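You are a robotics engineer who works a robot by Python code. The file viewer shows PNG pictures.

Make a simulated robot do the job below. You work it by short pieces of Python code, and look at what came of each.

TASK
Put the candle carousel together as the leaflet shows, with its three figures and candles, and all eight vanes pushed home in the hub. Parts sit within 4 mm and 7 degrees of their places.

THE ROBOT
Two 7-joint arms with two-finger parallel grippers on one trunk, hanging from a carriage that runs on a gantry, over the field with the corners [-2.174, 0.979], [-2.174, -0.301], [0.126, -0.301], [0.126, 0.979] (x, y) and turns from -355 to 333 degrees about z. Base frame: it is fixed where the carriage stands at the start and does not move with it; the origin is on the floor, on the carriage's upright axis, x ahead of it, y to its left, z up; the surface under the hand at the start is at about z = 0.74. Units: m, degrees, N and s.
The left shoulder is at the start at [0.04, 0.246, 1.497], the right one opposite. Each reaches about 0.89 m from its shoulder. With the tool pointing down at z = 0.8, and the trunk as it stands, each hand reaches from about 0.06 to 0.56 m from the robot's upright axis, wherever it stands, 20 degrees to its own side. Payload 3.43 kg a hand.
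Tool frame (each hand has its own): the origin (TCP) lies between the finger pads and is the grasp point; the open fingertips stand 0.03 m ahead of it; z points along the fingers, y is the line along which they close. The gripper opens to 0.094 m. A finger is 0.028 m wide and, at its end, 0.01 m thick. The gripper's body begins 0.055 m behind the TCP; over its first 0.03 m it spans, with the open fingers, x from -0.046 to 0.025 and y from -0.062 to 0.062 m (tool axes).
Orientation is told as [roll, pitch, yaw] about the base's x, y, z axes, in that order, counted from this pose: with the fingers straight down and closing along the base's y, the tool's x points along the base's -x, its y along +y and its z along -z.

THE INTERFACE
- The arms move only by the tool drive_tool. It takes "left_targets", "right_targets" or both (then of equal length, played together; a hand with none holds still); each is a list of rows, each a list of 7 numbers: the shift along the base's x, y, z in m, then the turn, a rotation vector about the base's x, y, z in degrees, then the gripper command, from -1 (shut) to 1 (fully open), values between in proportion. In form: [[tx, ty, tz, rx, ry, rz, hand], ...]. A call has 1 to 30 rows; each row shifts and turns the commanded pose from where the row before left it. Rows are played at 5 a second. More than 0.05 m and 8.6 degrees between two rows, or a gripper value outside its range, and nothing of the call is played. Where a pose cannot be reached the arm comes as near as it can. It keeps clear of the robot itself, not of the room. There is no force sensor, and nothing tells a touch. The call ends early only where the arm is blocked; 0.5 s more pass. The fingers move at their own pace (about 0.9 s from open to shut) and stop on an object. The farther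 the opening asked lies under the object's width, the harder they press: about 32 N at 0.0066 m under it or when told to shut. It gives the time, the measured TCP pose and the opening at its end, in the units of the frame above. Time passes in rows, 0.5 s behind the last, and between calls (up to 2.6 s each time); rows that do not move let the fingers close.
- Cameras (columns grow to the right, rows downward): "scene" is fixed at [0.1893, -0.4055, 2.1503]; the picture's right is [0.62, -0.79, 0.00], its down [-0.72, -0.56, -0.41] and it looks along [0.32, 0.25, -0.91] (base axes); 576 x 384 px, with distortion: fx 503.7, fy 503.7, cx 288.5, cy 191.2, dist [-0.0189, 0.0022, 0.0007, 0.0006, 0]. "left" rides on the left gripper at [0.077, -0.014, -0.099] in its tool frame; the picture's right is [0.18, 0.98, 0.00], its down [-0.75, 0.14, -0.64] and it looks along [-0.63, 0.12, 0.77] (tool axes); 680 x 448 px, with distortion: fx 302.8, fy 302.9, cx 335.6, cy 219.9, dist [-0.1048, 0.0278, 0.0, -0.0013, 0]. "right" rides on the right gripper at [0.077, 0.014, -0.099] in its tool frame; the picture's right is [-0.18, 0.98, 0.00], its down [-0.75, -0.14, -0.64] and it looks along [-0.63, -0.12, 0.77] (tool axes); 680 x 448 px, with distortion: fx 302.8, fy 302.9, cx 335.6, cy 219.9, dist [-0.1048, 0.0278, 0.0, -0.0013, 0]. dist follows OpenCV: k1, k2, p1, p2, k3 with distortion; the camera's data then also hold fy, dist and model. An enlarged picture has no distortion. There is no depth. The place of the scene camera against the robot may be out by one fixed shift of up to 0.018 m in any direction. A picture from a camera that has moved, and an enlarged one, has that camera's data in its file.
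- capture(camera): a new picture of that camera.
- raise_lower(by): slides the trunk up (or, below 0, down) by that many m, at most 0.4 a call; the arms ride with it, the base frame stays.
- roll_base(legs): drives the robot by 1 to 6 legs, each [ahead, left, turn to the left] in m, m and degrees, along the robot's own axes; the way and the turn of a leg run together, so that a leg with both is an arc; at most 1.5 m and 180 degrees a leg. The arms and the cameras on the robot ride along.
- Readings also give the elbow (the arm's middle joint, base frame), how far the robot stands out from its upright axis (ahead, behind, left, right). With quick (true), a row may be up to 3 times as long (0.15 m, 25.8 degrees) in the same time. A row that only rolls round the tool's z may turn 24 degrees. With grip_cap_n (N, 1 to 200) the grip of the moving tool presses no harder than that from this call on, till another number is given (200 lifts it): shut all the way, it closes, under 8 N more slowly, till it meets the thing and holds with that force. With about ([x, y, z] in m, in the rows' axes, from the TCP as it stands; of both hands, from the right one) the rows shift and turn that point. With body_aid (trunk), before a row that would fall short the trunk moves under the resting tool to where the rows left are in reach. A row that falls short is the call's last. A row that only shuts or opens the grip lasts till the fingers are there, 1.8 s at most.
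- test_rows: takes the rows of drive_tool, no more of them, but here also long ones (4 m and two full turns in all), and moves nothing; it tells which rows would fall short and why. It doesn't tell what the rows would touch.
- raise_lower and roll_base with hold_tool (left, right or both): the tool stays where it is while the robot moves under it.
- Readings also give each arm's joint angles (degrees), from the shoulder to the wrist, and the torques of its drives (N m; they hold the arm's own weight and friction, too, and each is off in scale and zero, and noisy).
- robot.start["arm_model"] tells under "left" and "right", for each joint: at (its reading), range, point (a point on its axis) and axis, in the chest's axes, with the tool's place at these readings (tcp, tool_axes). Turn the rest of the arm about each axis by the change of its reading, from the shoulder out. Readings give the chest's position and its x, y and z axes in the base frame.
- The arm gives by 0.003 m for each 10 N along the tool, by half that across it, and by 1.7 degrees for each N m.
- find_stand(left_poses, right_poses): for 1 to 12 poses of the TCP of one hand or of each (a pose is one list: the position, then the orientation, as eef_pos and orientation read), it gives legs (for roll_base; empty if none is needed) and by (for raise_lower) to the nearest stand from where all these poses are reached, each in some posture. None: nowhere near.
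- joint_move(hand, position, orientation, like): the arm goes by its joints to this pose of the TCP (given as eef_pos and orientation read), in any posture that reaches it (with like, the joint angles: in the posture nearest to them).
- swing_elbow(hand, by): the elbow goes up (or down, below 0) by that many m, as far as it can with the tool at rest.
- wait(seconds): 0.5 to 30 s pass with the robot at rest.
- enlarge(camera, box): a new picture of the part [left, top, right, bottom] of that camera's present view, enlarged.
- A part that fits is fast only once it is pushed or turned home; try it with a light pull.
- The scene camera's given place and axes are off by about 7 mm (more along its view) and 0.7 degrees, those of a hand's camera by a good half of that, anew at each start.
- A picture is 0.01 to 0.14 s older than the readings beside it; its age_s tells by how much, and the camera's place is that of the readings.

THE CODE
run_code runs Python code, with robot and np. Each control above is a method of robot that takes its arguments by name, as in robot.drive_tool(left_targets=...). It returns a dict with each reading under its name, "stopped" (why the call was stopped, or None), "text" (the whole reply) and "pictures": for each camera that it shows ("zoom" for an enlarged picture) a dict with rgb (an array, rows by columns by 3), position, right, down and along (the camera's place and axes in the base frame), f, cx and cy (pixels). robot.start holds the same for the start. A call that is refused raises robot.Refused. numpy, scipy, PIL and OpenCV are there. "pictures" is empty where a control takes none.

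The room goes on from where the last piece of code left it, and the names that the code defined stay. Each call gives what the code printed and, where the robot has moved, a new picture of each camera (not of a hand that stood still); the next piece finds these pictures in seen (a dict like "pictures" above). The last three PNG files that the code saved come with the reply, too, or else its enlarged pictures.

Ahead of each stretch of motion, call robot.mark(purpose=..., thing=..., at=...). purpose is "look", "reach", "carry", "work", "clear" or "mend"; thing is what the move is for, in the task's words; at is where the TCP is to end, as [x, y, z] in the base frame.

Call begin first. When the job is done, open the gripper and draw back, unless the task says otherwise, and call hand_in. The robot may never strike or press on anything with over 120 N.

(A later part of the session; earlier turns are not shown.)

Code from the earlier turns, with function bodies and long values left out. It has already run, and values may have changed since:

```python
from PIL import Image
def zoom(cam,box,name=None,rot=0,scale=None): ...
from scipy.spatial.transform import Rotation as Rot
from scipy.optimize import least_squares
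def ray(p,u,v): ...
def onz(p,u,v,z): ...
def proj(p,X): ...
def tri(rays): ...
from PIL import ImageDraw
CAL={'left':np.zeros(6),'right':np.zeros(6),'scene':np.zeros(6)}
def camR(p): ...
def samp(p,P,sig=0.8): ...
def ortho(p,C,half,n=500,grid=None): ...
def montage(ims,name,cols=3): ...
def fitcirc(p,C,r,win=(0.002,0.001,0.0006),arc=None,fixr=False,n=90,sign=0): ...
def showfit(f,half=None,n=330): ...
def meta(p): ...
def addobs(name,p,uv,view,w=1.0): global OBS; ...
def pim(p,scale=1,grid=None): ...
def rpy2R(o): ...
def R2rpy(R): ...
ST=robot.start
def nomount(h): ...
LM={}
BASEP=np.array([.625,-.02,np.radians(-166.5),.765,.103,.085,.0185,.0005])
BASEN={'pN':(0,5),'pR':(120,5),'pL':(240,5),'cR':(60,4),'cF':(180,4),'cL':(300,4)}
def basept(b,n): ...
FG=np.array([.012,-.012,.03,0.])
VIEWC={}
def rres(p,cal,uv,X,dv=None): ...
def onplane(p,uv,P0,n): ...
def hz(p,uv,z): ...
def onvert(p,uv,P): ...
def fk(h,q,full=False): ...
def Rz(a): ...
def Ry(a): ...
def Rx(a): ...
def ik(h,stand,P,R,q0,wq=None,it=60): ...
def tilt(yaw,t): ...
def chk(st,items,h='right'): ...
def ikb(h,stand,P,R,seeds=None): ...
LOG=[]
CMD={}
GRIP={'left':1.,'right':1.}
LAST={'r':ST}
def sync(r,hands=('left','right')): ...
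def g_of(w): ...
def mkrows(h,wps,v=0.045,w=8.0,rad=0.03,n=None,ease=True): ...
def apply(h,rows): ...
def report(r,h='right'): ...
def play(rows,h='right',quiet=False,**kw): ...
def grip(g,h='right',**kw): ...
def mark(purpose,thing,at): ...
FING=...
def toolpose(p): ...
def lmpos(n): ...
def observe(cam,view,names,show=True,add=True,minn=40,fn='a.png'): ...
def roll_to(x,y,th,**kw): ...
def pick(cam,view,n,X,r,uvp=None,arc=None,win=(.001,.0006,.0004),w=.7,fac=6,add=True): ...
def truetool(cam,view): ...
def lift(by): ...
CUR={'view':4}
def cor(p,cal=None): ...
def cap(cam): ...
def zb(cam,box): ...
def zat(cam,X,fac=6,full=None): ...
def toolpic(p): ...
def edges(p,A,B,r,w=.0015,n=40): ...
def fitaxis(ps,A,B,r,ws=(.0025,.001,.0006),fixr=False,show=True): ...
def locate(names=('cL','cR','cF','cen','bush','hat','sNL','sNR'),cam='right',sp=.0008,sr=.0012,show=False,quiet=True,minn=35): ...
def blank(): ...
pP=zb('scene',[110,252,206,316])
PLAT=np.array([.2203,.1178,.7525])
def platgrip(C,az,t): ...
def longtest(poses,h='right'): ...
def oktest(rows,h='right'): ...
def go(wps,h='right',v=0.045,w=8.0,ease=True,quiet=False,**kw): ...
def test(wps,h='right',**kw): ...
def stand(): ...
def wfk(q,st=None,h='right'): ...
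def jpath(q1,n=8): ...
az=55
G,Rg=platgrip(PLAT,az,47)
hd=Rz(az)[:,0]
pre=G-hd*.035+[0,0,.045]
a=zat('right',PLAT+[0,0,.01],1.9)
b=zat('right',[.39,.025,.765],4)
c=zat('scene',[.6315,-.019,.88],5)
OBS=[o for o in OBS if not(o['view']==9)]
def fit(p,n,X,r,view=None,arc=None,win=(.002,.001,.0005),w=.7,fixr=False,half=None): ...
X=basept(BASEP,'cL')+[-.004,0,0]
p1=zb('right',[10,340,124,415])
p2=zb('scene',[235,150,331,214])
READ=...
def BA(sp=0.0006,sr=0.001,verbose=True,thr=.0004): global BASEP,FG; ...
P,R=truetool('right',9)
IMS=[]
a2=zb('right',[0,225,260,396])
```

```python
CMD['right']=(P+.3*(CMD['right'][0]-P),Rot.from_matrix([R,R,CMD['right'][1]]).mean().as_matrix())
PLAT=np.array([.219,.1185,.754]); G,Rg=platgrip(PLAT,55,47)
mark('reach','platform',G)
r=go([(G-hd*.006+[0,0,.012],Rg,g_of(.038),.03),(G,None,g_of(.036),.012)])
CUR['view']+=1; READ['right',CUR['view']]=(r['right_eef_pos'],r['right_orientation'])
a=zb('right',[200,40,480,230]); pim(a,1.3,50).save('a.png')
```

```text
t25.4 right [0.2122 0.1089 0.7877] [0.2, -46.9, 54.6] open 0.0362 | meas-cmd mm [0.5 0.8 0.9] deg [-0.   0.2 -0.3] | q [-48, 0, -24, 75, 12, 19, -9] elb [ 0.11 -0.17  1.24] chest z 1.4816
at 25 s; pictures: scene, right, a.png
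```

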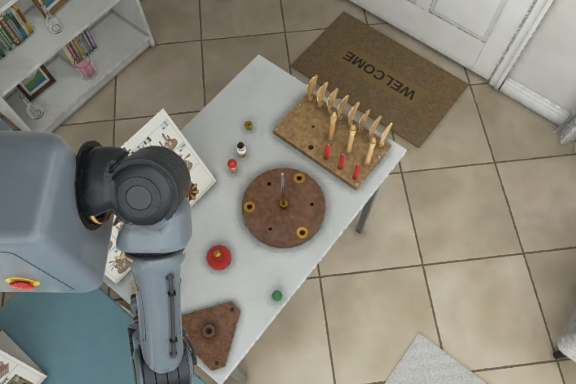

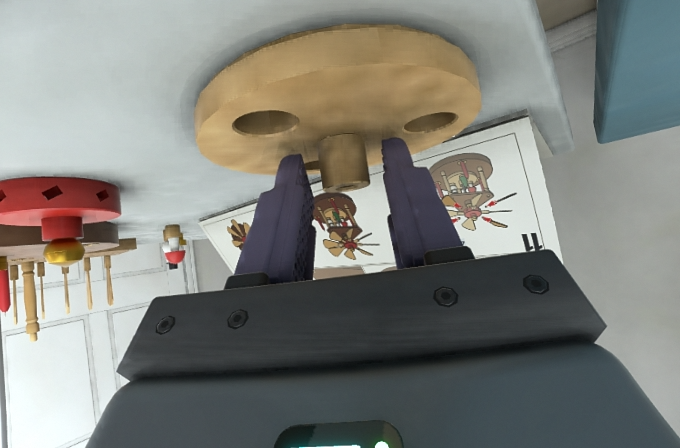

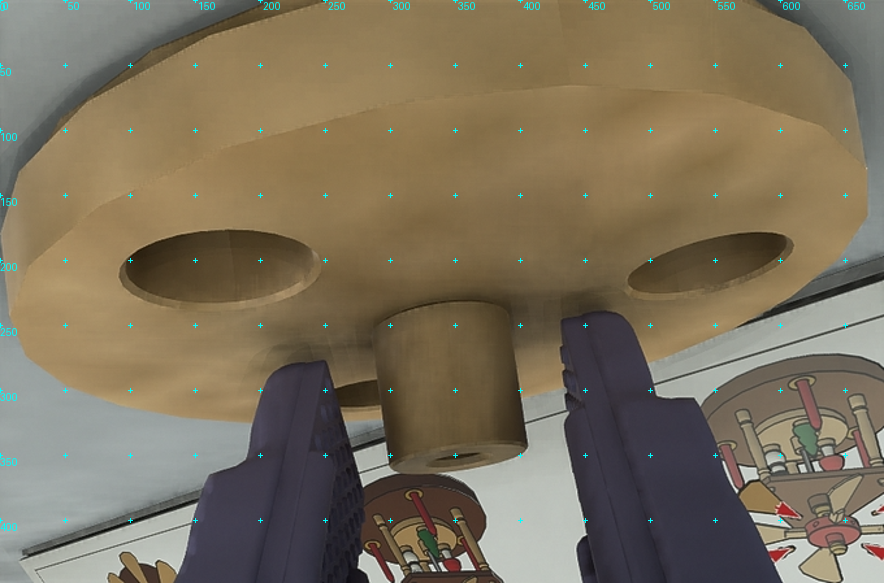

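```python
IMS=[]; v=CUR['view']
for n,rr,arc in [('pk1',.0115,None),('pk2',.0115,None),('pboss',.011,'far')]:
    X=LM[n]; fit(zat('right',X,5),n,X,rr,v,arc,w=.5,win=(.003,.0015,.0007))
pHub2=zb('right',[0,165,140,275]); pHub3=zb('right',[0,160,114,235])
BA(verbose=1)
P10,R10=truetool('right',v); print(P10,R2rpy(R10))
INH={n:R10.T@(LM[n]-P10) for n in('pk1','pk2','pboss')}; print(INH)
hand0={n:zat('right',LM[n],5) for n in INH}; a0=a
pim(pHub2,1.5,50).save('b.png')
r=grip(-1)
T,Rt=platgrip([.631,-.0189,1.003],35.7,47)
mark('carry','platform',T)
wps=[(G+[0.005,0,.035],Rg,None,.025),(G+[0.06,-.01,.10],Rg),((.49,0.0,1.045),tilt(43,47)),(T+[0,0,.003],Rt,None,.035)]
print(T); test(wps)
```

```text
right pk1 [0.2195 0.0766 0.7531] 0.01142 67 0.089
right pk2 [0.1844 0.1396 0.7528] 0.01107 56 0.207
right pboss [0.2202 0.1184 0.7758] 0.0107 81 0.081
  res left 0 pN [0.55 0.07]
  res scene 0 hat [-0.23 -0.5 ]
cost 69.2 245
left [-0.21  2.67  7.92] [ 0.028 -0.159 -0.04 ] sd [0.29 0.65 0.82] [0.1  0.09 0.07]
right [-4.03  1.92  0.65] [ 0.285 -0.041 -0.021] sd [0.24 0.58 0.69] [0.06 0.06 0.05]
scene [-5.74 -8.37  0.4 ] [-0.049 -0.394 -0.128] sd [2.86 3.1  1.43] [0.12 0.11 0.07]
base [ 0.631  -0.0192 -2.9537  0.7656  0.102   0.084   0.0159  0.001 ] -169.23 sd [0.44 0.26 1.05 0.81 0.1  0.15 0.26 0.24] FG [ 0.0136 -0.0134  0.0297  0.0008]
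[0.2122 0.1081 0.7867] [  0.1283 -46.9767  54.6837]
{'pk1': array([ 0.0389, -0.0234,  0.0074]), 'pk2': array([0.0184, 0.0411, 0.0294]), 'pboss': array([-0.0005,  0.0002,  0.0162])}
t26.2 right [0.2121 0.1089 0.7877] [0.2, -46.9, 54.6] open 0.0207 | meas-cmd mm [0.4 0.8 0.9] deg [-0.   0.2 -0.3] | q [-48, 0, -24, 75, 12, 19, -9] elb [ 0.11 -0.17  1.24] chest z 1.4816 
[ 0.6207 -0.0263  1.0358]
15 rows every row is in reach
at 26 s; pictures: scene, right, b.png
```

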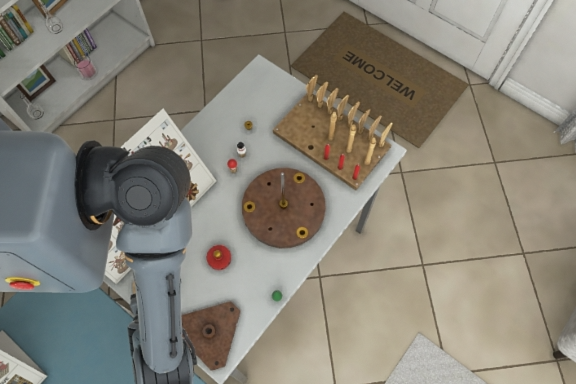

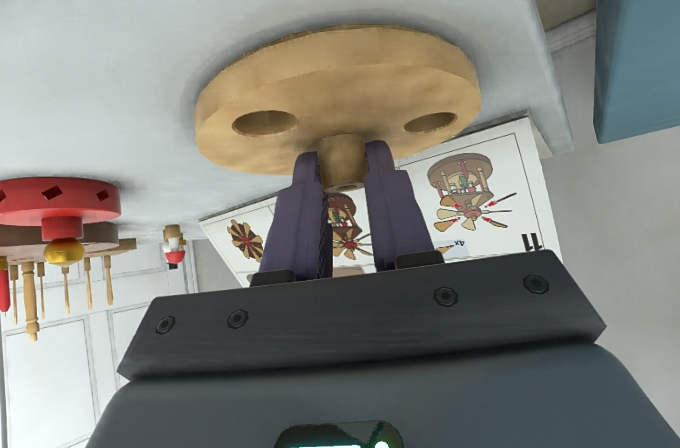

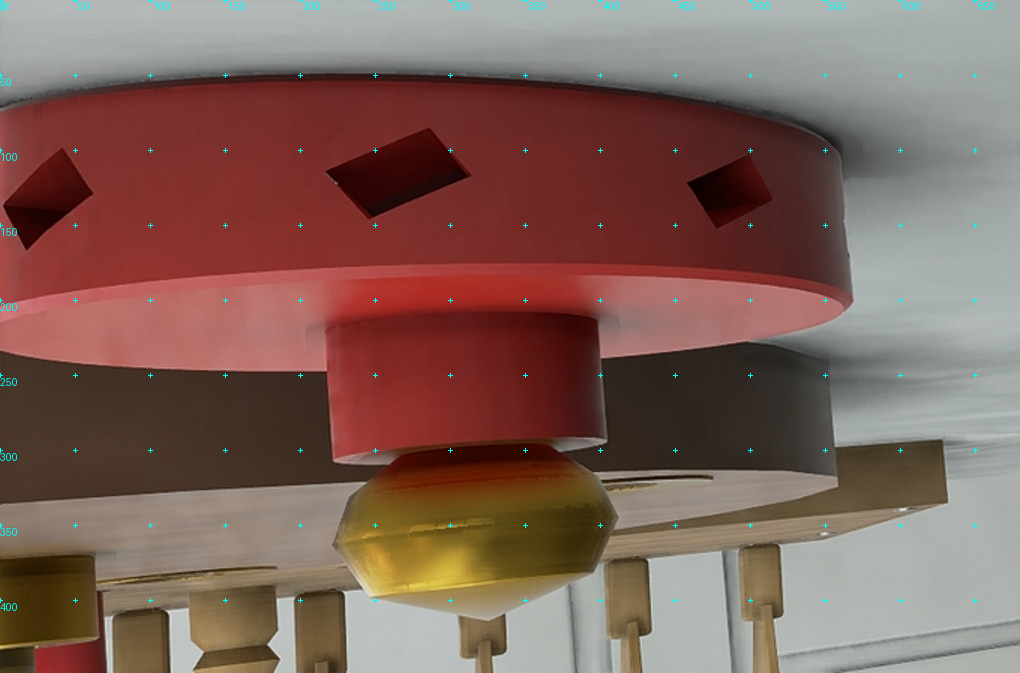

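```python
r=go(wps)
CUR['view']+=1; READ['right',CUR['view']]=(r['right_eef_pos'],r['right_orientation'])
a=zb('right',[200,40,480,230]); a1=zb('right',[240,0,440,130]); b=zat('scene',[.631,-.019,.95],5)
montage([pim(a,1,50),pim(a0,1,50),pim(a1,1,50),pim(b,1,50)],'a.png',2)
```

```text
t29.7 right [ 0.622  -0.0254  1.0391] [0.6, -47.1, 35.3] open 0.0207 | meas-cmd mm [1.3 0.9 0.3] deg [0.4 0.2 0. ] | q [-58, 91, -21, 123, 41, -28, 71] elb [ 0.52 -0.3   1.45] chest z 1.4845
at 30 s; pictures: scene, right, a.png
```

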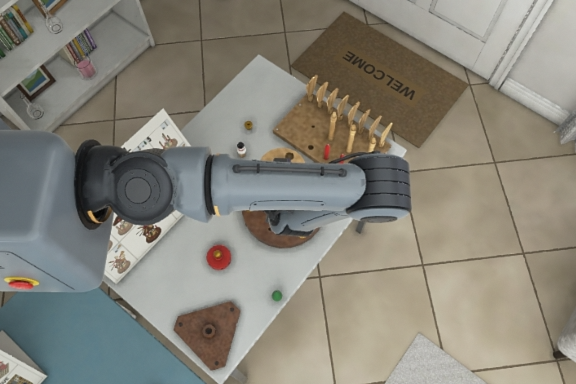

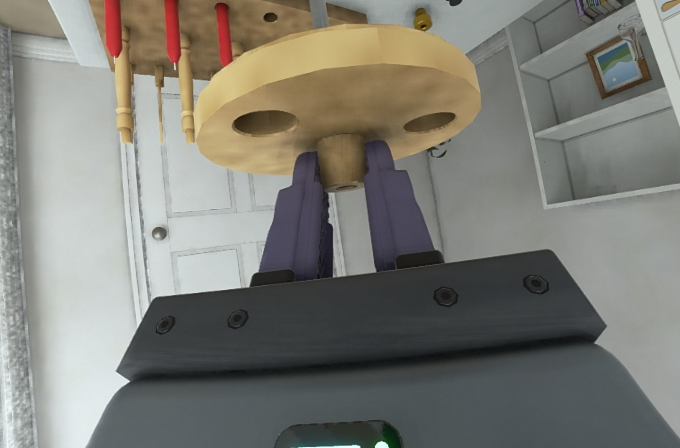

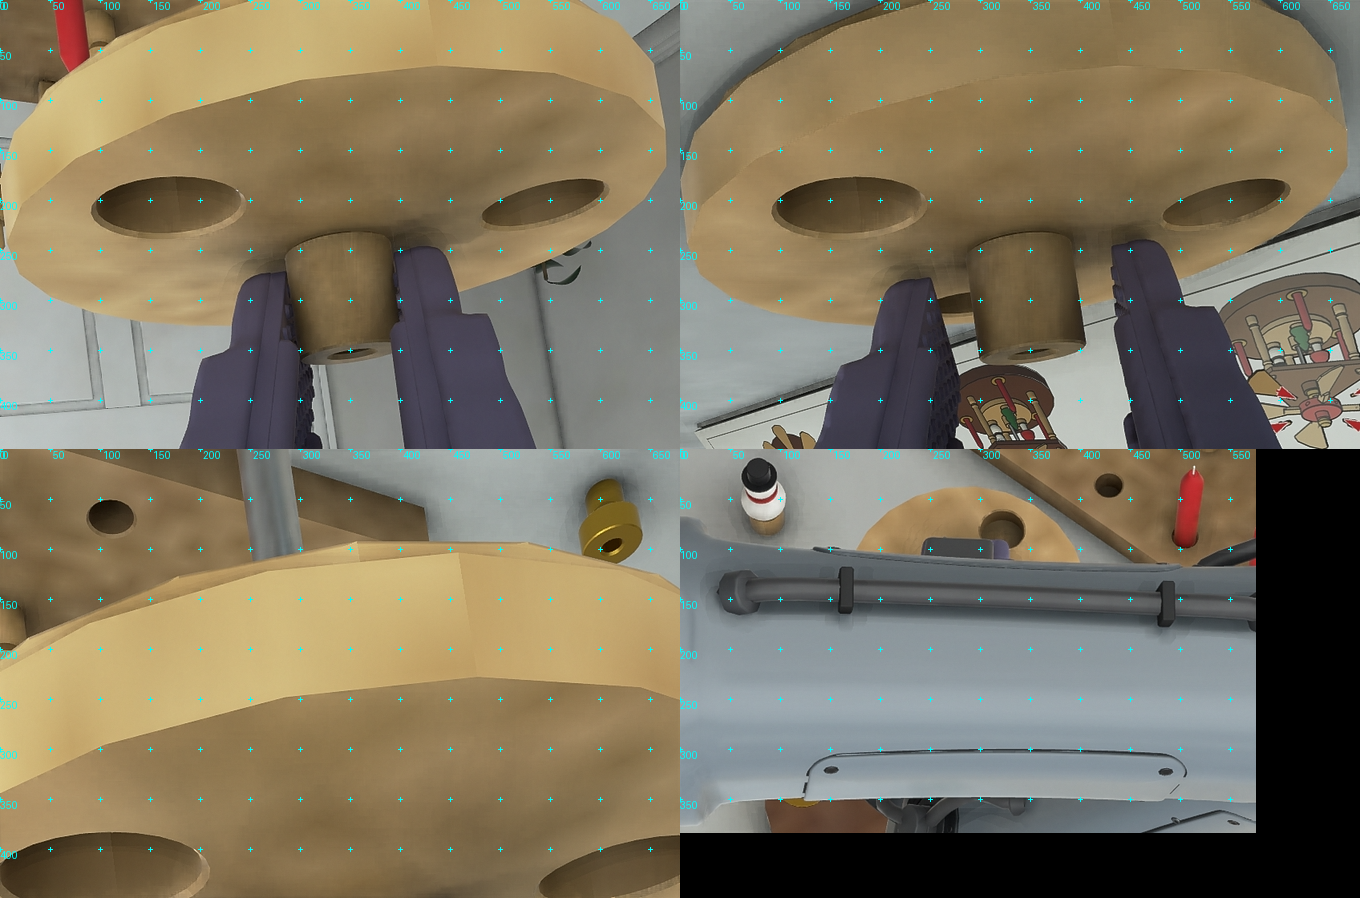

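```python
IMS=[]; v=CUR['view']
for n,rr,arc in [('hole',.009,None),('bush',.0129,'far')]:
    fit(zat('right',LM[n],6),n,LM[n],rr,v,arc,w=.5,win=(.003,.0015,.0007))
pw=zb('right',[95,95,209,170]); 
BA(verbose=0)
P,R=truetool('right',v); print(P,R2rpy(R),(P-CMD['right'][0])*1e3)
up_t=R10.T@np.array([0,0,1.]); Cb=P+R@INH['pboss']; ax=R@up_t; Ct=Cb-ax*.0222; print('boss top',Cb,'axis',ax,'top centre',Ct,'bottom',Cb-ax*.0355)
f0=fit(pP,'rim',[.219,.1185,.7535],.0615,arc=(70,200),win=(.002,.001,.0007))
f1=fit(b,'rim',Ct,f0['r'],arc=(-15,95),win=(.003,.0015,.0007),fixr=True)
pk=Ct+.041*np.array([np.cos(np.radians(10.7)),np.sin(np.radians(10.7)),0])-[0,0,.0004]; print(pk)
f2=fit(b,'pk3',pk,.01146,arc=(-60,150),fixr=True)
montage(IMS,'a.png',8); IMS=[]
print(fitaxis([(a1,0.0,1)],[.631,-.0189,.935],[.631,-.0189,.952],.004,fixr=True,ws=(.003,.001))); IMS[0].save('b.png')
```

```text
right hole [0.8367 0.0373 0.7618] 0.00857 90 0.04
right bush [0.7791 0.2451 0.7656] 0.01293 55 0.071
[ 0.6204 -0.0259  1.039 ] [  0.5111 -47.0456  35.5274] [-0.2852  0.448   0.2059]
boss top [ 0.6301 -0.0185  1.0284] axis [ 0.0017 -0.0044  1.    ] top centre [ 0.6301 -0.0184  1.0062] bottom [ 0.63   -0.0183  0.9929]
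scene rim [0.2196 0.1186 0.7535] 0.06204 73 0.138
scene rim [ 0.6307 -0.0185  1.0062] 0.06204 74 0.13
[ 0.6703 -0.0108  1.0058]
scene pk3 [ 0.6711 -0.0106  1.0058] 0.01146 72 0.112
(array([ 0.6316, -0.0181,  0.935 ]), array([ 0.6325, -0.0176,  0.952 ]), np.float64(0.004), np.float64(8.76159147938406e-06))
at 30 s; pictures: a.png, b.png
```

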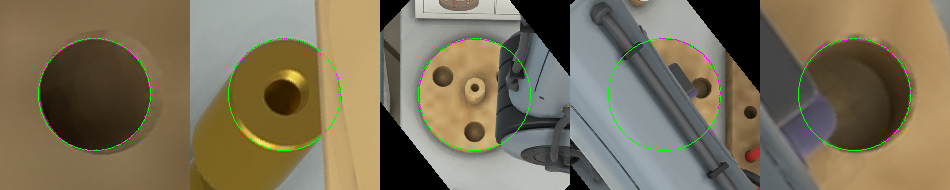

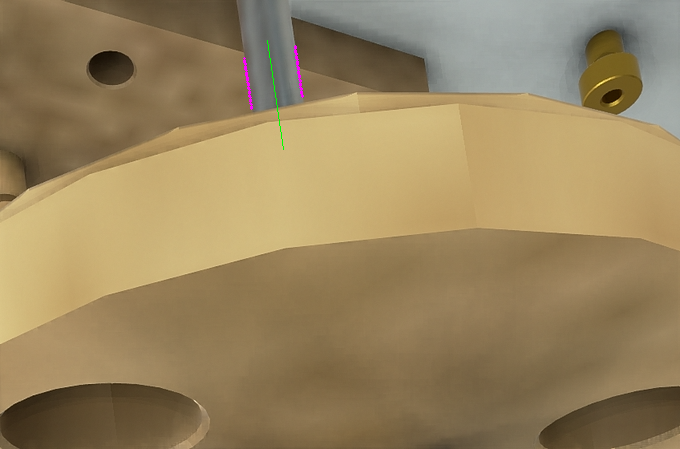

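```python
c=CMD['right'][0]+[.0006,-.0002,0]; Rc=Rx(-.25)@Ry(-.1)@CMD['right'][1]
Tb=c+[0,0,.7815-.9929]; mark('carry','platform',Tb); print(Tb)
r=go([(c+[0,0,-.008],Rc,None,.012),(c+[0,0,-.028],None,None,.008)]); print(r['right_joint torques'], LOG[-2][2]['right_joint torques'])
CUR['view']+=1
a=zb('right',[200,0,480,200]); b=zat('scene',[.631,-.019,.93],5)
montage([pim(a,1,50),pim(b,1,50)],'a.png',2)
```

```text
[ 0.6213 -0.0265  0.8274]
t31.2 right [ 0.6226 -0.0262  1.0111] [-0.2, -47.0, 35.7] open 0.0206 | meas-cmd mm [1.3 0.3 0.3] deg [ 0.1  0.  -0.1] | q [-47, 81, -27, 119, 35, -26, 66] elb [ 0.49 -0.32  1.42] chest z 1.4844 
[4.56, 9.12, 4.64, 5.54, 1.45, 0.51, -0.26] [5.89, 7.39, 3.38, 5.09, 1.64, 0.34, -0.21]
at 31 s; pictures: scene, right, a.png
```

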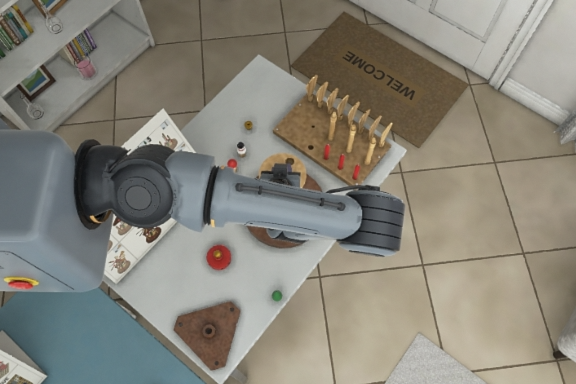

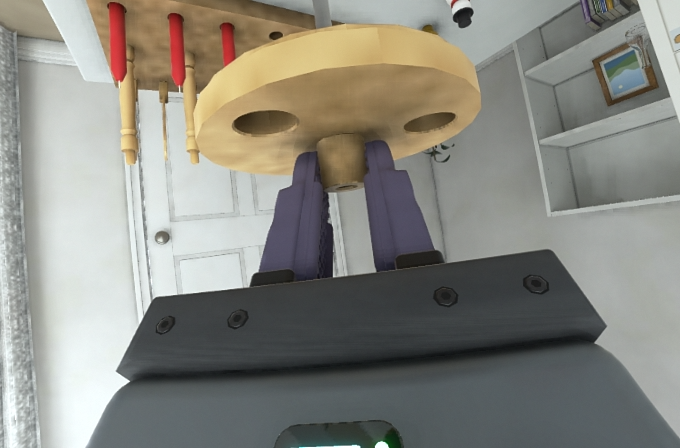

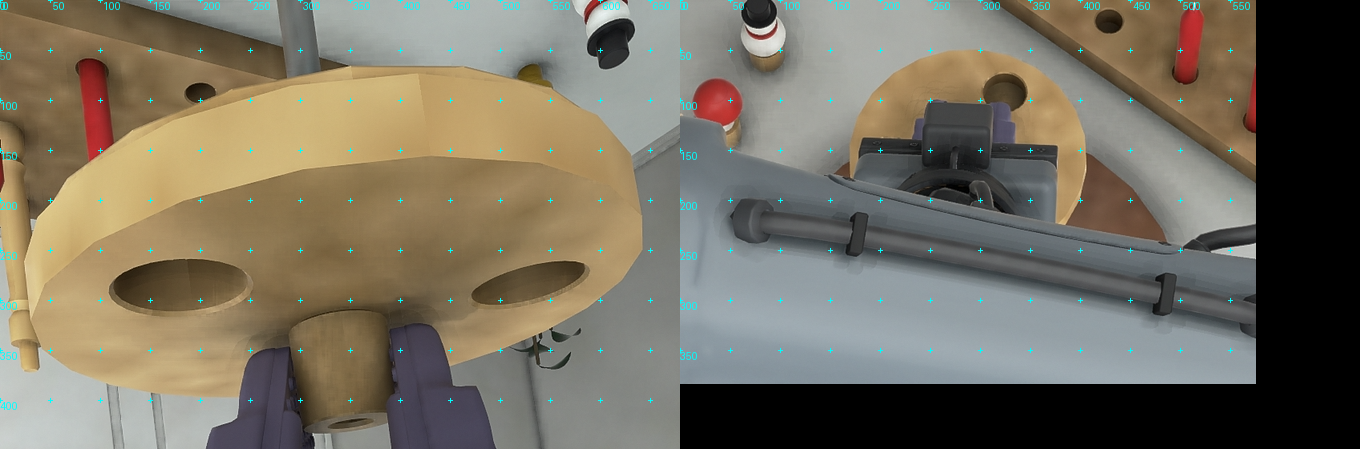

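```python
c=CMD['right'][0].copy()
r=go([((c[0],c[1],Tb[2]+.012),None,None,.025),((c[0],c[1],Tb[2]+.001),None,None,.006)]); print(r['right_joint torques'])
P,R=locate(names=('cL','cR','cF','sNR'),show=True,quiet=False)
a=zb('right',[200,0,480,200]); b=zat('scene',[.631,-.019,.83],5)
montage([pim(a,1,50),pim(b,1,50)],'a.png',2)
```

```text
t33.7 right [ 0.6226 -0.0256  0.8292] [-0.1, -47.0, 35.6] open 0.0206 | meas-cmd mm [1.3 0.9 0.8] deg [ 0.2  0.1 -0.2] | q [-24, 47, -36, 81, 22, -6, 53] elb [ 0.39 -0.27  1.25] chest z 1.4845 
[2.6, 9.53, 3.73, 4.53, 1.03, 0.46, -0.29]
right cL ok d mm [0.06 0.84] r 0.01706 75 0.107
right cF BAD d mm [0.08 0.11] r 0.01802 45 0.194
right sNR ok d mm [-0.01  0.81] r 0.00324 76 0.094
view 13 ['cL', 'sNR'] maxres mm 0.04 tool [ 0.6218 -0.0261  0.8283] [ -0.23 -47.08  35.8 ] tool-cmd mm [ 0.58  0.41 -0.1 ]
at 34 s; pictures: scene, right, loc.png, a.png
```

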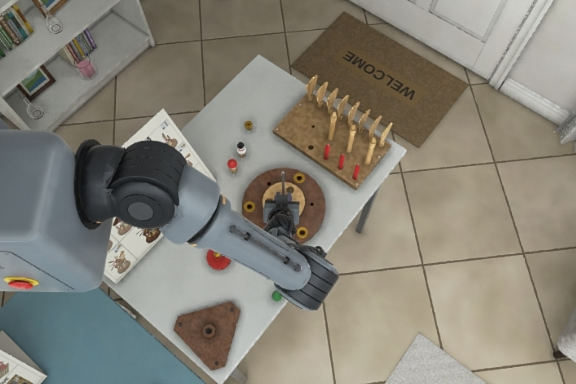

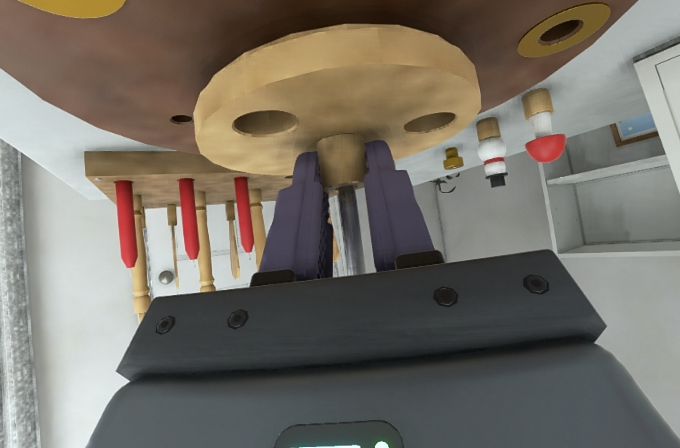

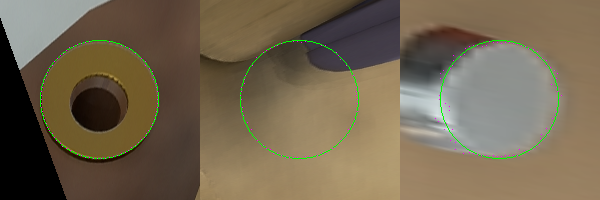

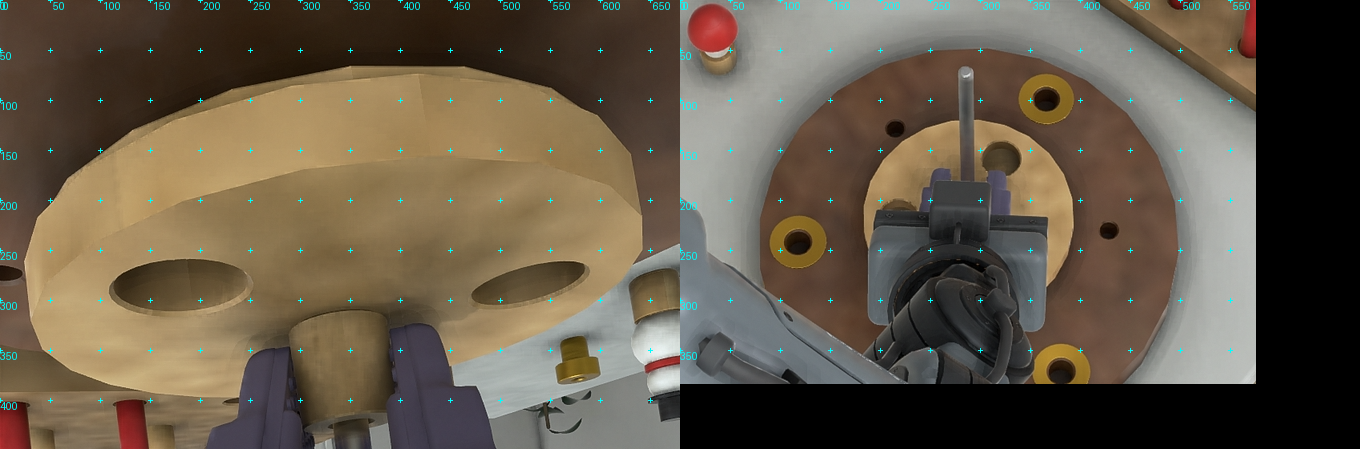

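```python
def side(p,C,half=.03,z0=.735,z1=.82,k=6000,grid=.01):
    "rectified view on the upright plane through C that faces the camera"
    q=cor(p); d=np.array(C[:2])-q['position'][:2]; d/=np.linalg.norm(d); n=np.array([d[1],-d[0],0])
    s=np.arange(-half,half,1/k); z=np.arange(z1,z0,-1/k); S,Z=np.meshgrid(s,z)
    P=np.array([C[0],C[1],0])+S[...,None]*n+Z[...,None]*np.array([0,0,1.])
    im=Image.fromarray(np.nan_to_num(samp(p,P,.1)).astype(np.uint8)); dr=ImageDraw.Draw(im)
    for zz in np.arange(np.ceil(z0/grid)*grid,z1,grid):
        dr.text((0,(z1-zz)*k-5),'%.3f'%zz,fill=(0,255,255))
        for ss in np.arange(-np.floor(half/grid)*grid,half,grid):
            x,y=(ss+half)*k,(z1-zz)*k; dr.line([x-3,y,x+3,y],fill=(0,255,255)); dr.line([x,y-3,x,y+3],fill=(0,255,255))
    return im
sm=zat('scene',[.64,.19,.78],6)
fm=fitcirc(sm,hz(sm,proj(cor(sm),[.64,.19,.79]),.79),.014,win=(.005,.002,.001)); print(fm['C'],fm['r'])
pM=zat('right',[.64,.19,.775],3.2); pSn=zat('right',[.694,.2,.775],3.2); pBu=zat('right',[.781,.2466,.755],6)
montage([side(pM,[.639,.189]),side(pSn,LM['hat']),side(pBu,LM['bush']),ortho(sm,[.64,.19,.79],.035,500,.01)],'a.png',4)
mark('work','platform',CMD['right'][0]+[0,0,-.004])
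r=go([(CMD['right'][0]+[0,0,-.0045],None,None,.003)]); print(r['right_joint torques'])
P,R=locate(names=('cL','sNR'))
```

```text
[0.6353 0.1853 0.79  ] 0.013813440659441638
t34.5 right [ 0.6227 -0.0257  0.829 ] [0.0, -47.3, 35.7] open 0.0206 | meas-cmd mm [1.4 0.8 5.1] deg [ 0.4 -0.1  0. ] | q [-24, 47, -36, 81, 22, -5, 53] elb [ 0.39 -0.27  1.25] chest z 1.4846 
[0.35, 8.09, 2.58, 1.05, -0.23, -0.9, -0.31]
view 14 ['cL', 'sNR'] maxres mm 0.02 tool [ 0.6219 -0.0266  0.8283] [ -0.04 -47.31  35.82] tool-cmd mm [ 0.62 -0.04  4.33]
at 35 s; pictures: scene, a.png
```

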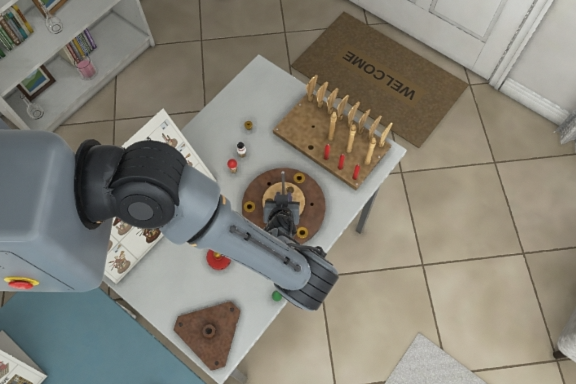

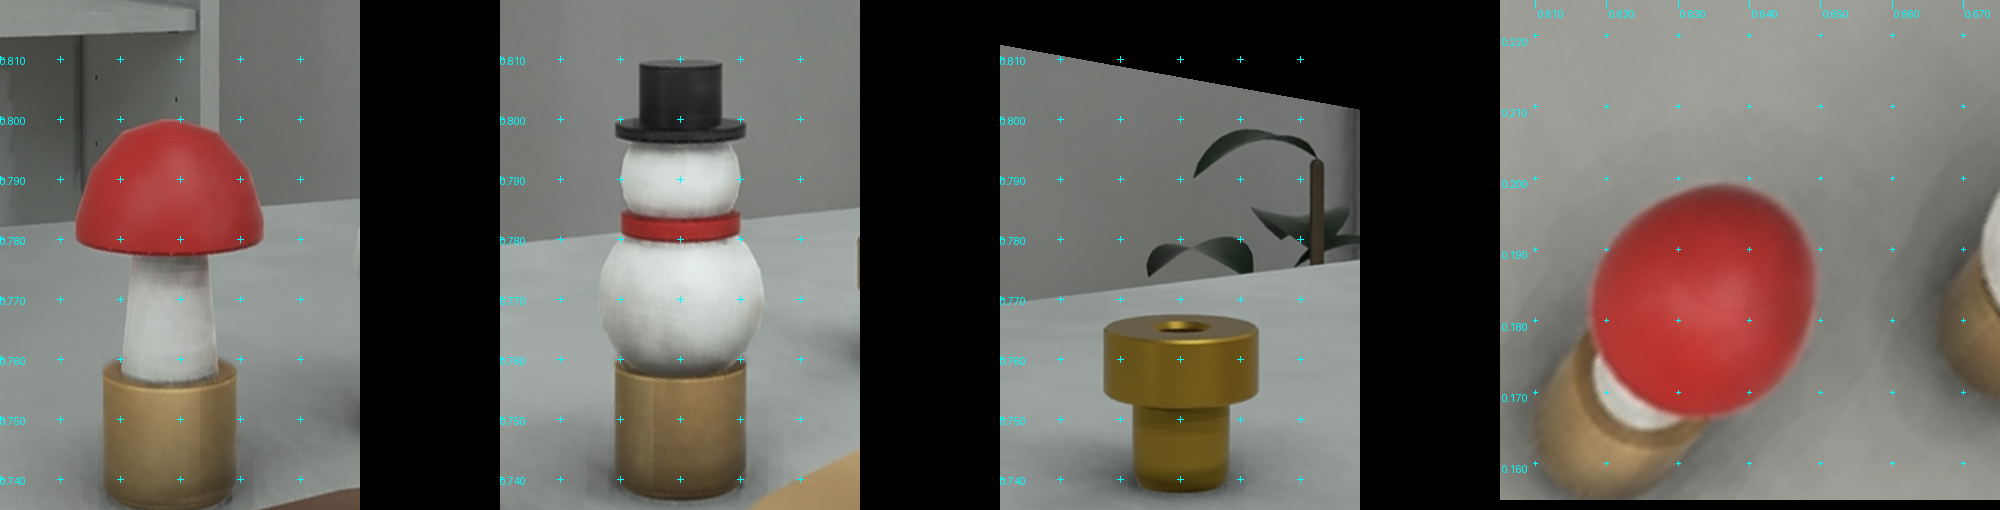

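```python
AX=np.array([.631,-.019,0]); ZP=.7955
def boxd(Q,c,h): d=abs(Q-np.array(c))-np.array(h); return np.linalg.norm(np.maximum(d,0),axis=1)+np.minimum(d.max(1),0)
def handd(P,R,op,Q,fingers=True):
    q=(np.atleast_2d(Q)-P)@R
    D={'body':boxd(q,(0,0,-.085),(.027,.063,.03)),'motor':boxd(q,(-.035,0,-.078),(.011,.024,.023)),'cam':boxd(q,(.075,.012,-.112),(.03,.028,.028)),
       'wrist':np.linalg.norm(q-np.c_[0*q[:,:2],np.clip(q[:,2],-.19,-.14)],axis=1)-.052}
    if fingers:
        qa=q*1; qa[:,1]=abs(qa[:,1]); D['tip']=boxd(qa,(0,op/2+.005,.02),(.014,.005,.01)); D['fing']=boxd(qa,(0,op/2+.010,-.022),(.015,.010,.033))
    return D
def clear(P,R,op,obst,fingers=True):
    out={}
    for n,(A,B,r) in obst.items():
        Q=np.array(A)+(np.array(B)-A)*np.linspace(0,1,40)[:,None]; D=handd(P,R,op,Q,fingers); k=min(D,key=lambda k:D[k].min()); out[n]=(k,round(float(D[k].min()-r)*1e3))
    return out
def pol(r,a,z): return np.array([AX[0]+r*np.cos(np.radians(a)),AX[1]+r*np.sin(np.radians(a)),z])
OB={'shaft':(pol(0,0,.82),pol(0,0,.979),.004),'boss':(pol(0,0,.8),pol(0,0,.807),.011)}
def figgrip(C,zc,az,t,dz=.018):
    "contact point at height zc on the figure's axis lies dz ahead of the TCP on the pad's middle"
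    R=tilt(az,t); return np.array([C[0],C[1],zc])-R@np.array([0,0,dz]),R
for nm,a_,zc,cands in [('tree',250.7,.8075,[(70,30),(45,30),(45,25)]),('mush',130.7,.826,[(-50,30),(-20,30),(0,30)]),('snow',10.7,.8145,[(135,30),(135,35),(150,25),(150,30),(120,35),(170,25)])]:
    for az,t in cands:
        P,R=figgrip(pol(.041,a_,0),zc,az,t); o=dict(OB)
        if nm!='tree': o['tree']=(pol(.041,250.7,.81),pol(.041,250.7,.845),.015)
        if nm=='snow': o['mush']=(pol(.041,130.7,.81),pol(.041,130.7,.83),.016)
        q,e,pts,m=ikb('right',stand(),P,R,seeds=[[10,40,-40,70,20,-60,-100 if az>100 else 20]])
        print(nm,az,t,clear(P,R,.04,o),q.round(0).astype(int).tolist(),round(e,4),pts[3].round(2))
```

```text
tree 70 30 {'shaft': ('tip', 30), 'boss': ('tip', 19)} [-25, 53, -21, 78, -20, 2, 29] 0.0 [ 0.42 -0.29  1.28]
tree 45 30 {'shaft': ('tip', 20), 'boss': ('tip', 8)} [-32, 46, -14, 85, -10, -11, 43] 0.0 [ 0.37 -0.29  1.26]
tree 45 25 {'shaft': ('tip', 21), 'boss': ('tip', 8)} [-31, 43, -7, 86, -19, -18, 41] 0.0 [ 0.36 -0.28  1.25]
mush -50 30 {'shaft': ('tip', 26), 'boss': ('tip', 23), 'tree': ('tip', 29)} [-10, 20, -28, 83, 51, -72, 70] 0.0 [ 0.35 -0.14  1.16]
mush -20 30 {'shaft': ('tip', 14), 'boss': ('tip', 13), 'tree': ('fing', 19)} [-21, 24, -22, 92, 33, -57, 58] 0.0 [ 0.32 -0.19  1.18]
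mush 0 30 {'shaft': ('tip', 5), 'boss': ('tip', 7), 'tree': ('fing', 15)} [-26, 29, -19, 95, 18, -47, 56] 0.0 [ 0.32 -0.23  1.2 ]
snow 135 30 {'shaft': ('tip', 6), 'boss': ('tip', -3), 'tree': ('fing', 16), 'mush': ('tip', 30)} [18, 20, 53, 30, -60, -77, -96] 0.0 [ 0.48 -0.08  1.2 ]
snow 135 35 {'shaft': ('tip', 5), 'boss': ('tip', -3), 'tree': ('fing', 16), 'mush': ('tip', 30)} [21, 22, 58, 22, -51, -81, -107] 0.0 [ 0.5  -0.08  1.21]
snow 150 25 {'shaft': ('tip', 12), 'boss': ('tip', 3), 'tree': ('fing', 15), 'mush': ('tip', 36)} [17, 20, 41, 34, -62, -76, -100] 0.0 [ 0.48 -0.08  1.19]
snow 150 30 {'shaft': ('tip', 12), 'boss': ('tip', 3), 'tree': ('fing', 15), 'mush': ('tip', 36)} [21, 23, 44, 24, -55, -78, -109] 0.0 [ 0.5  -0.08  1.21]
snow 120 35 {'shaft': ('fing', 1), 'boss': ('tip', -2), 'tree': ('fing', 15), 'mush': ('tip', 23)} [17, 19, 65, 29, -59, -77, -90] 0.0 [ 0.47 -0.08  1.19]
snow 170 25 {'shaft': ('tip', 20), 'boss': ('tip', 10), 'tree': ('tip', 22), 'mush': ('tip', 37)} [21, 24, 28, 27, -61, -74, -112] 0.0 [ 0.51 -0.07  1.21]
at 35 s; pictures: none, as the robot has not moved
```

```python
sf=cap('scene'); TREE=hz(sf,(277.2,295.8),.765); print(TREE,onvert(sf,(276.5,291.5),TREE))
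def release(w,dz=0.,d=None,n=3):
    d=np.array([0,0,dz]) if d is None else np.array(d,float)
    rows=[[*map(float,d),0,0,0,g_of(w)]]+[[0,0,0,0,0,0,g_of(w)]]*(n-1); return rows
def go2(pre_rows,wps,h='right',**kw):
    "rows in place first (let go), then the path, in one call"
    keep=(CMD[h],GRIP[h]); apply(h,pre_rows); rows=pre_rows+mkrows(h,wps,kw.pop('v',.045),kw.pop('w',8.)); CMD[h],GRIP[h]=keep
    ok,t=oktest(rows,h)
    if not ok: raise RuntimeError('not played: '+t)
    return play(rows,h,**kw)
c=CMD['right'][0]+[0,0,.004]; hd=Rz(35.7)[:,0]
mark('clear','platform',c-hd*.05+[0,0,.03])
r=play(release(.038,.004),quiet=True); print(r['right_opening'])
G,Rg=figgrip(TREE,.768,60,25); pre=G-Rg[:,2]*.065
mark('reach','tree',pre)
r=go([(c-hd*.045+[0,0,.03],None,g_of(.04),.035),((.47,-.15,.87),tilt(50,33),g_of(.05)),(pre,Rg)])
P,R=locate(names=('cL','cR','cF','hat','bush'))
a=zat('right',TREE,2.5); b=zat('scene',AX+[0,0,.8],5); c=zat('scene',TREE,6)
montage([pim(a,1,50),pim(b,1,50),pim(c,1,50)],'a.png',3)
```

```text
[ 0.4085 -0.1748  0.765 ] (np.float64(0.8175354500819512), np.float64(0.0004920988362521966))
0.0377
t37.5 right [ 0.3922 -0.2065  0.8435] [0.3, -25.0, 60.0] open 0.0499 | meas-cmd mm [ 1.2 -1.4  0.3] deg [0.1 0.2 0.1] | q [-50, 64, -47, 92, 28, 0, 44] elb [ 0.4  -0.34  1.36] chest z 1.4849 
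view 15 ['cL', 'hat'] maxres mm 0.11 tool [ 0.3909 -0.206   0.8438] [  0.28 -24.98  60.06] tool-cmd mm [-0.15 -0.84  0.6 ]
at 37 s; pictures: scene, right
```

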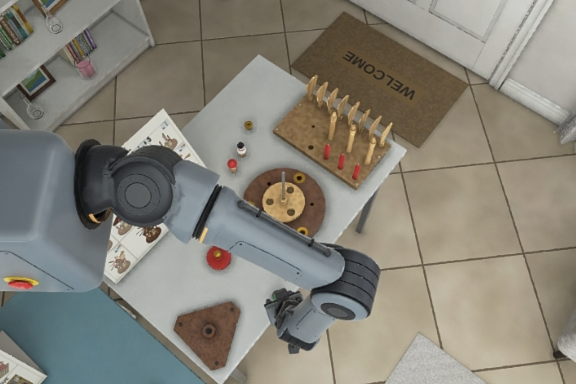

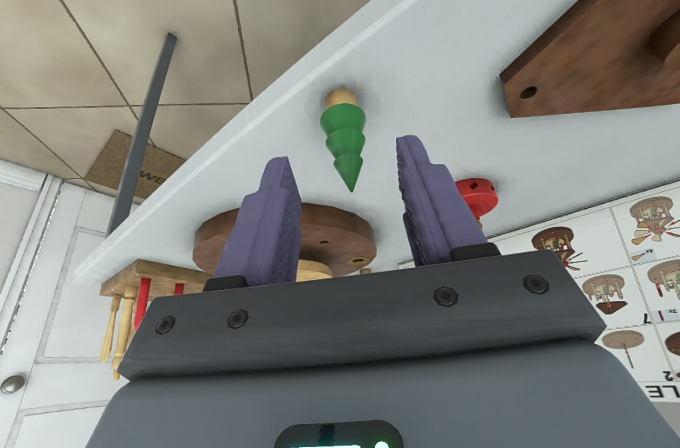

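```python
def montage(ims,name,cols=3):
    w=max(i.width for i in ims);h=max(i.height for i in ims);cols=max(1,min(cols,len(ims),1900//w));rows=-(-len(ims)//cols)
    M=Image.new('RGB',(w*cols,h*rows))
    for k,i in enumerate(ims): M.paste(i,((k%cols)*w,(k//cols)*h))
    M.save(name)
OBS=[o for o in OBS if not(o['view']==15 and o['name']=='hat')]
READ['right',15]=(r['right_eef_pos'],r['right_orientation'])
IMS=[]
f=fit(a,'treefoot',[TREE[0],TREE[1],.7402],.011,arc='near',fixr=True,win=(.003,.0015,.0007))
PK=[]
for an in (250.7,10.7,130.7):
    g=fit(zat('scene',pol(.041,an,ZP),6),'pk',pol(.041,an,ZP-.0005),.01146); PK.append(g['C'])
print(np.mean(PK,0),[np.degrees(np.arctan2(*(k-np.mean(PK,0))[1::-1])).round(1) for k in PK],[np.linalg.norm(k-np.mean(PK,0)).round(4) for k in PK])
for n in('cL','cF'): fit(zat('scene',lmpos(n),6),n,lmpos(n),.017); print(lmpos(n))
montage(IMS,'b.png',8)
montage([side(a,f['C'],z0=.725,z1=.83,k=5000),pim(a,1,50)],'a.png')
```

```text
right treefoot [ 0.409  -0.1736  0.7402] 0.011 47 0.178
scene pk [ 0.6181 -0.058   0.795 ] 0.01152 87 0.084
scene pk [ 0.6722 -0.0119  0.795 ] 0.01148 80 0.105
scene pk [0.6051 0.0119 0.795 ] 0.01157 87 0.099
[ 0.6318 -0.0193  0.795 ] [np.float64(-109.4), np.float64(10.4), np.float64(130.5)] [np.float64(0.041), np.float64(0.0411), np.float64(0.0411)]
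scene cL [0.5648 0.0581 0.7664] 0.01673 44 0.138
[0.5645 0.0581 0.7664]
scene cF [ 0.7314 -0.0002  0.7664] 0.01695 88 0.074
[ 0.7313 -0.0002  0.7664]
at 37 s; pictures: b.png, a.png
```

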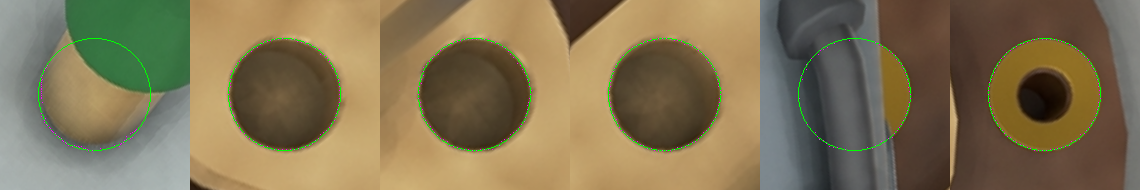

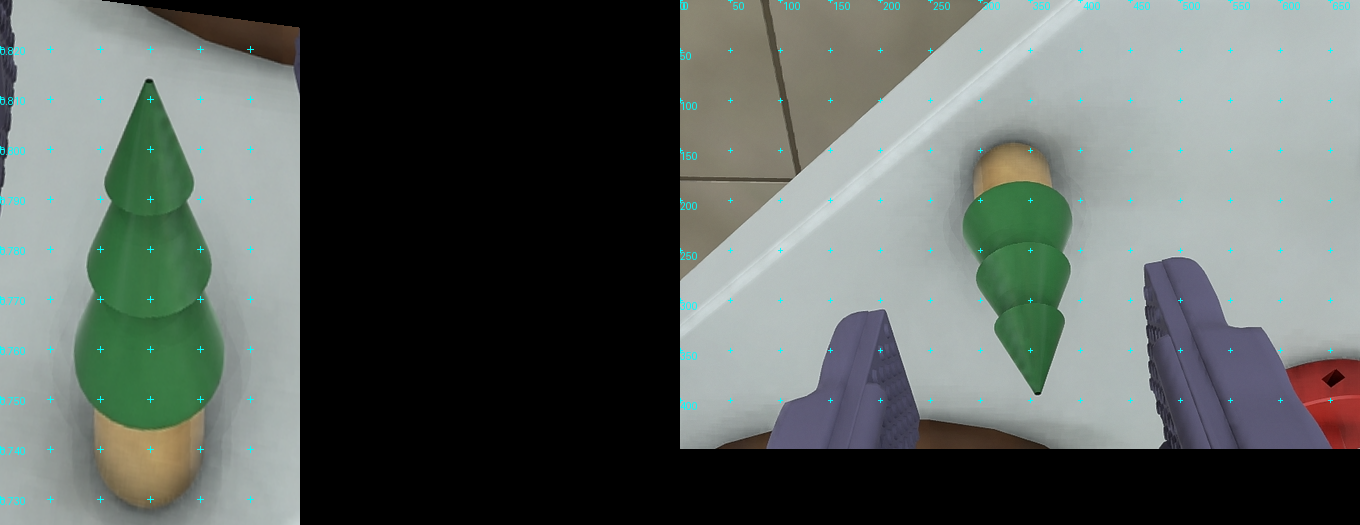

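```python
X,e=tri([ray(cor(a),357.3,393),ray(cor(sf),276.5,291.5)]); print(X,e)
TREE=np.array([(X[0]+f['C'][0])/2,(X[1]+f['C'][1])/2,.76]); print(TREE)
def gripat(C,az,t,off):
    R=tilt(az,t); return np.array(C,float)-R@np.array(off),R
OFFT=(.007,0,.0244)
G,Rg=gripat(TREE,60,20,OFFT); off=CUR['tool'][0]-CMD['right'][0]
mark('reach','tree',G)
r=go([(G-Rg[:,2]*.02-off*.7,Rg,g_of(.046),.03),(G-off*.7,None,g_of(.044),.012)])
def newview():
    CUR['view']+=1; r=LAST['r']; READ['right',CUR['view']]=(r['right_eef_pos'],r['right_orientation'])
newview()
a0=zb('right',[230,80,460,300]); 
print('tree in tool',[onplane(toolpic(a0),proj(cor(a0),TREE),[0,0,0],np.array([0,1.,0]))])
im=pim(a0,1,50); d=ImageDraw.Draw(im)
for z in(.7395,.76,.814): 
    u,v=proj(cor(toolpic(a0)),Rg.T@(np.r_[TREE[:2],z]-G)); d.ellipse([u-3,v-3,u+3,v+3],outline=(255,0,255))
im.save('a.png')
```

```text
[ 0.4087 -0.1738  0.8141] [np.float64(7.017181251992966e-05), np.float64(7.017181251976977e-05)]
[ 0.4089 -0.1737  0.76  ]
t38.9 right [ 0.4092 -0.1734  0.7857] [0.2, -19.8, 60.0] open 0.0449 | meas-cmd mm [1.1 1.3 0.8] deg [-0.1  0.3  0.1] | q [-39, 57, -47, 84, 14, -5, 42] elb [ 0.39 -0.32  1.31] chest z 1.4849 
tree in tool [array([0.0065, 0.    , 0.0247])]
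at 39 s; pictures: scene, right, a.png
```

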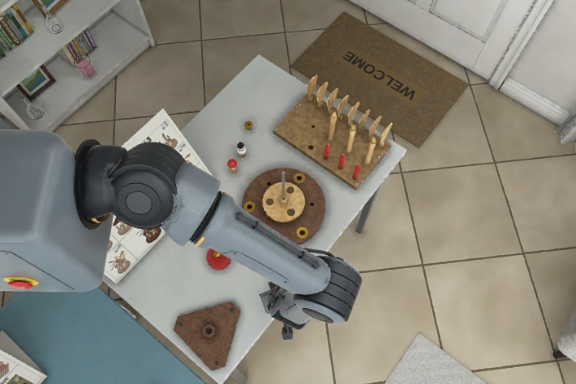

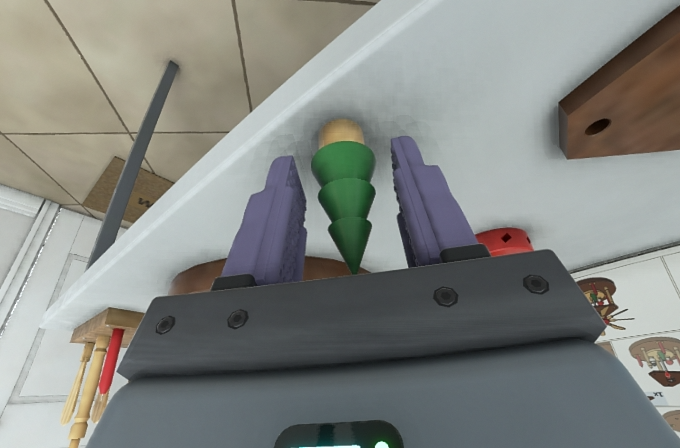

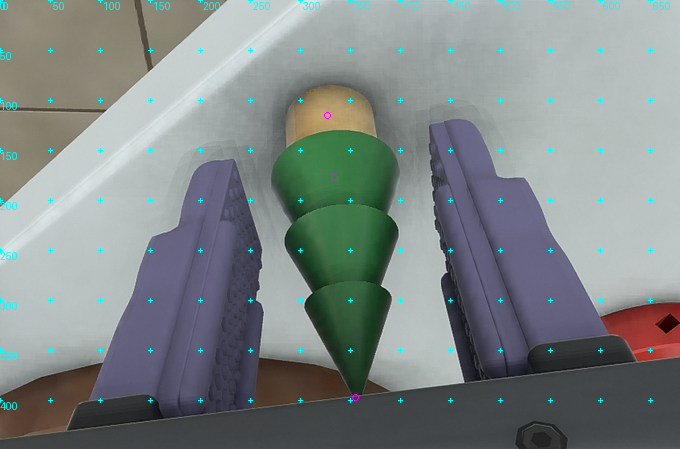

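```python
r=grip(-1)
H,Rh=gripat([*PK[0][:2],ZP+.008+.0205],70.7,20,OFFT)
mark('carry','tree',H-[0,0,.018])
r=go([(G+[0,0,.04],None,None,.03),(H+[-.04,-.04,.02],Rh),(H,None,None,.025)])
P,R=locate(names=('cL','cR','cF','sNR'),show=True,quiet=False)
a=zb('right',[230,80,460,300]); b=zat('scene',AX+[0,0,.8],6)
montage([pim(a,1,50),pim(a0,1,50),pim(b,1,50)],'a.png',2)
```

```text
t40.1 right [ 0.4093 -0.1733  0.7857] [0.2, -19.8, 60.0] open 0.028 | meas-cmd mm [1.2 1.4 0.8] deg [-0.1  0.3  0.1] | q [-39, 57, -47, 84, 14, -5, 42] elb [ 0.39 -0.32  1.31] chest z 1.4849 
t42.5 right [ 0.6201 -0.0612  0.8497] [0.1, -20.0, 70.7] open 0.028 | meas-cmd mm [ 2.6 -1.5  0.4] deg [0.  0.1 0. ] | q [-14, 65, -38, 87, -21, -8, 45] elb [ 0.48 -0.28  1.32] chest z 1.4849 
right cL ok d mm [-0.48  0.09] r 0.0171 70 0.09
right cF ok d mm [0.41 0.19] r 0.01718 55 0.052
view 17 ['cL', 'cF'] maxres mm 0.04 tool [ 0.6184 -0.0606  0.8498] [  0.03 -19.99  70.73] tool-cmd mm [ 0.83 -0.92  0.43]
at 43 s; pictures: scene, right, loc.png, a.png
```

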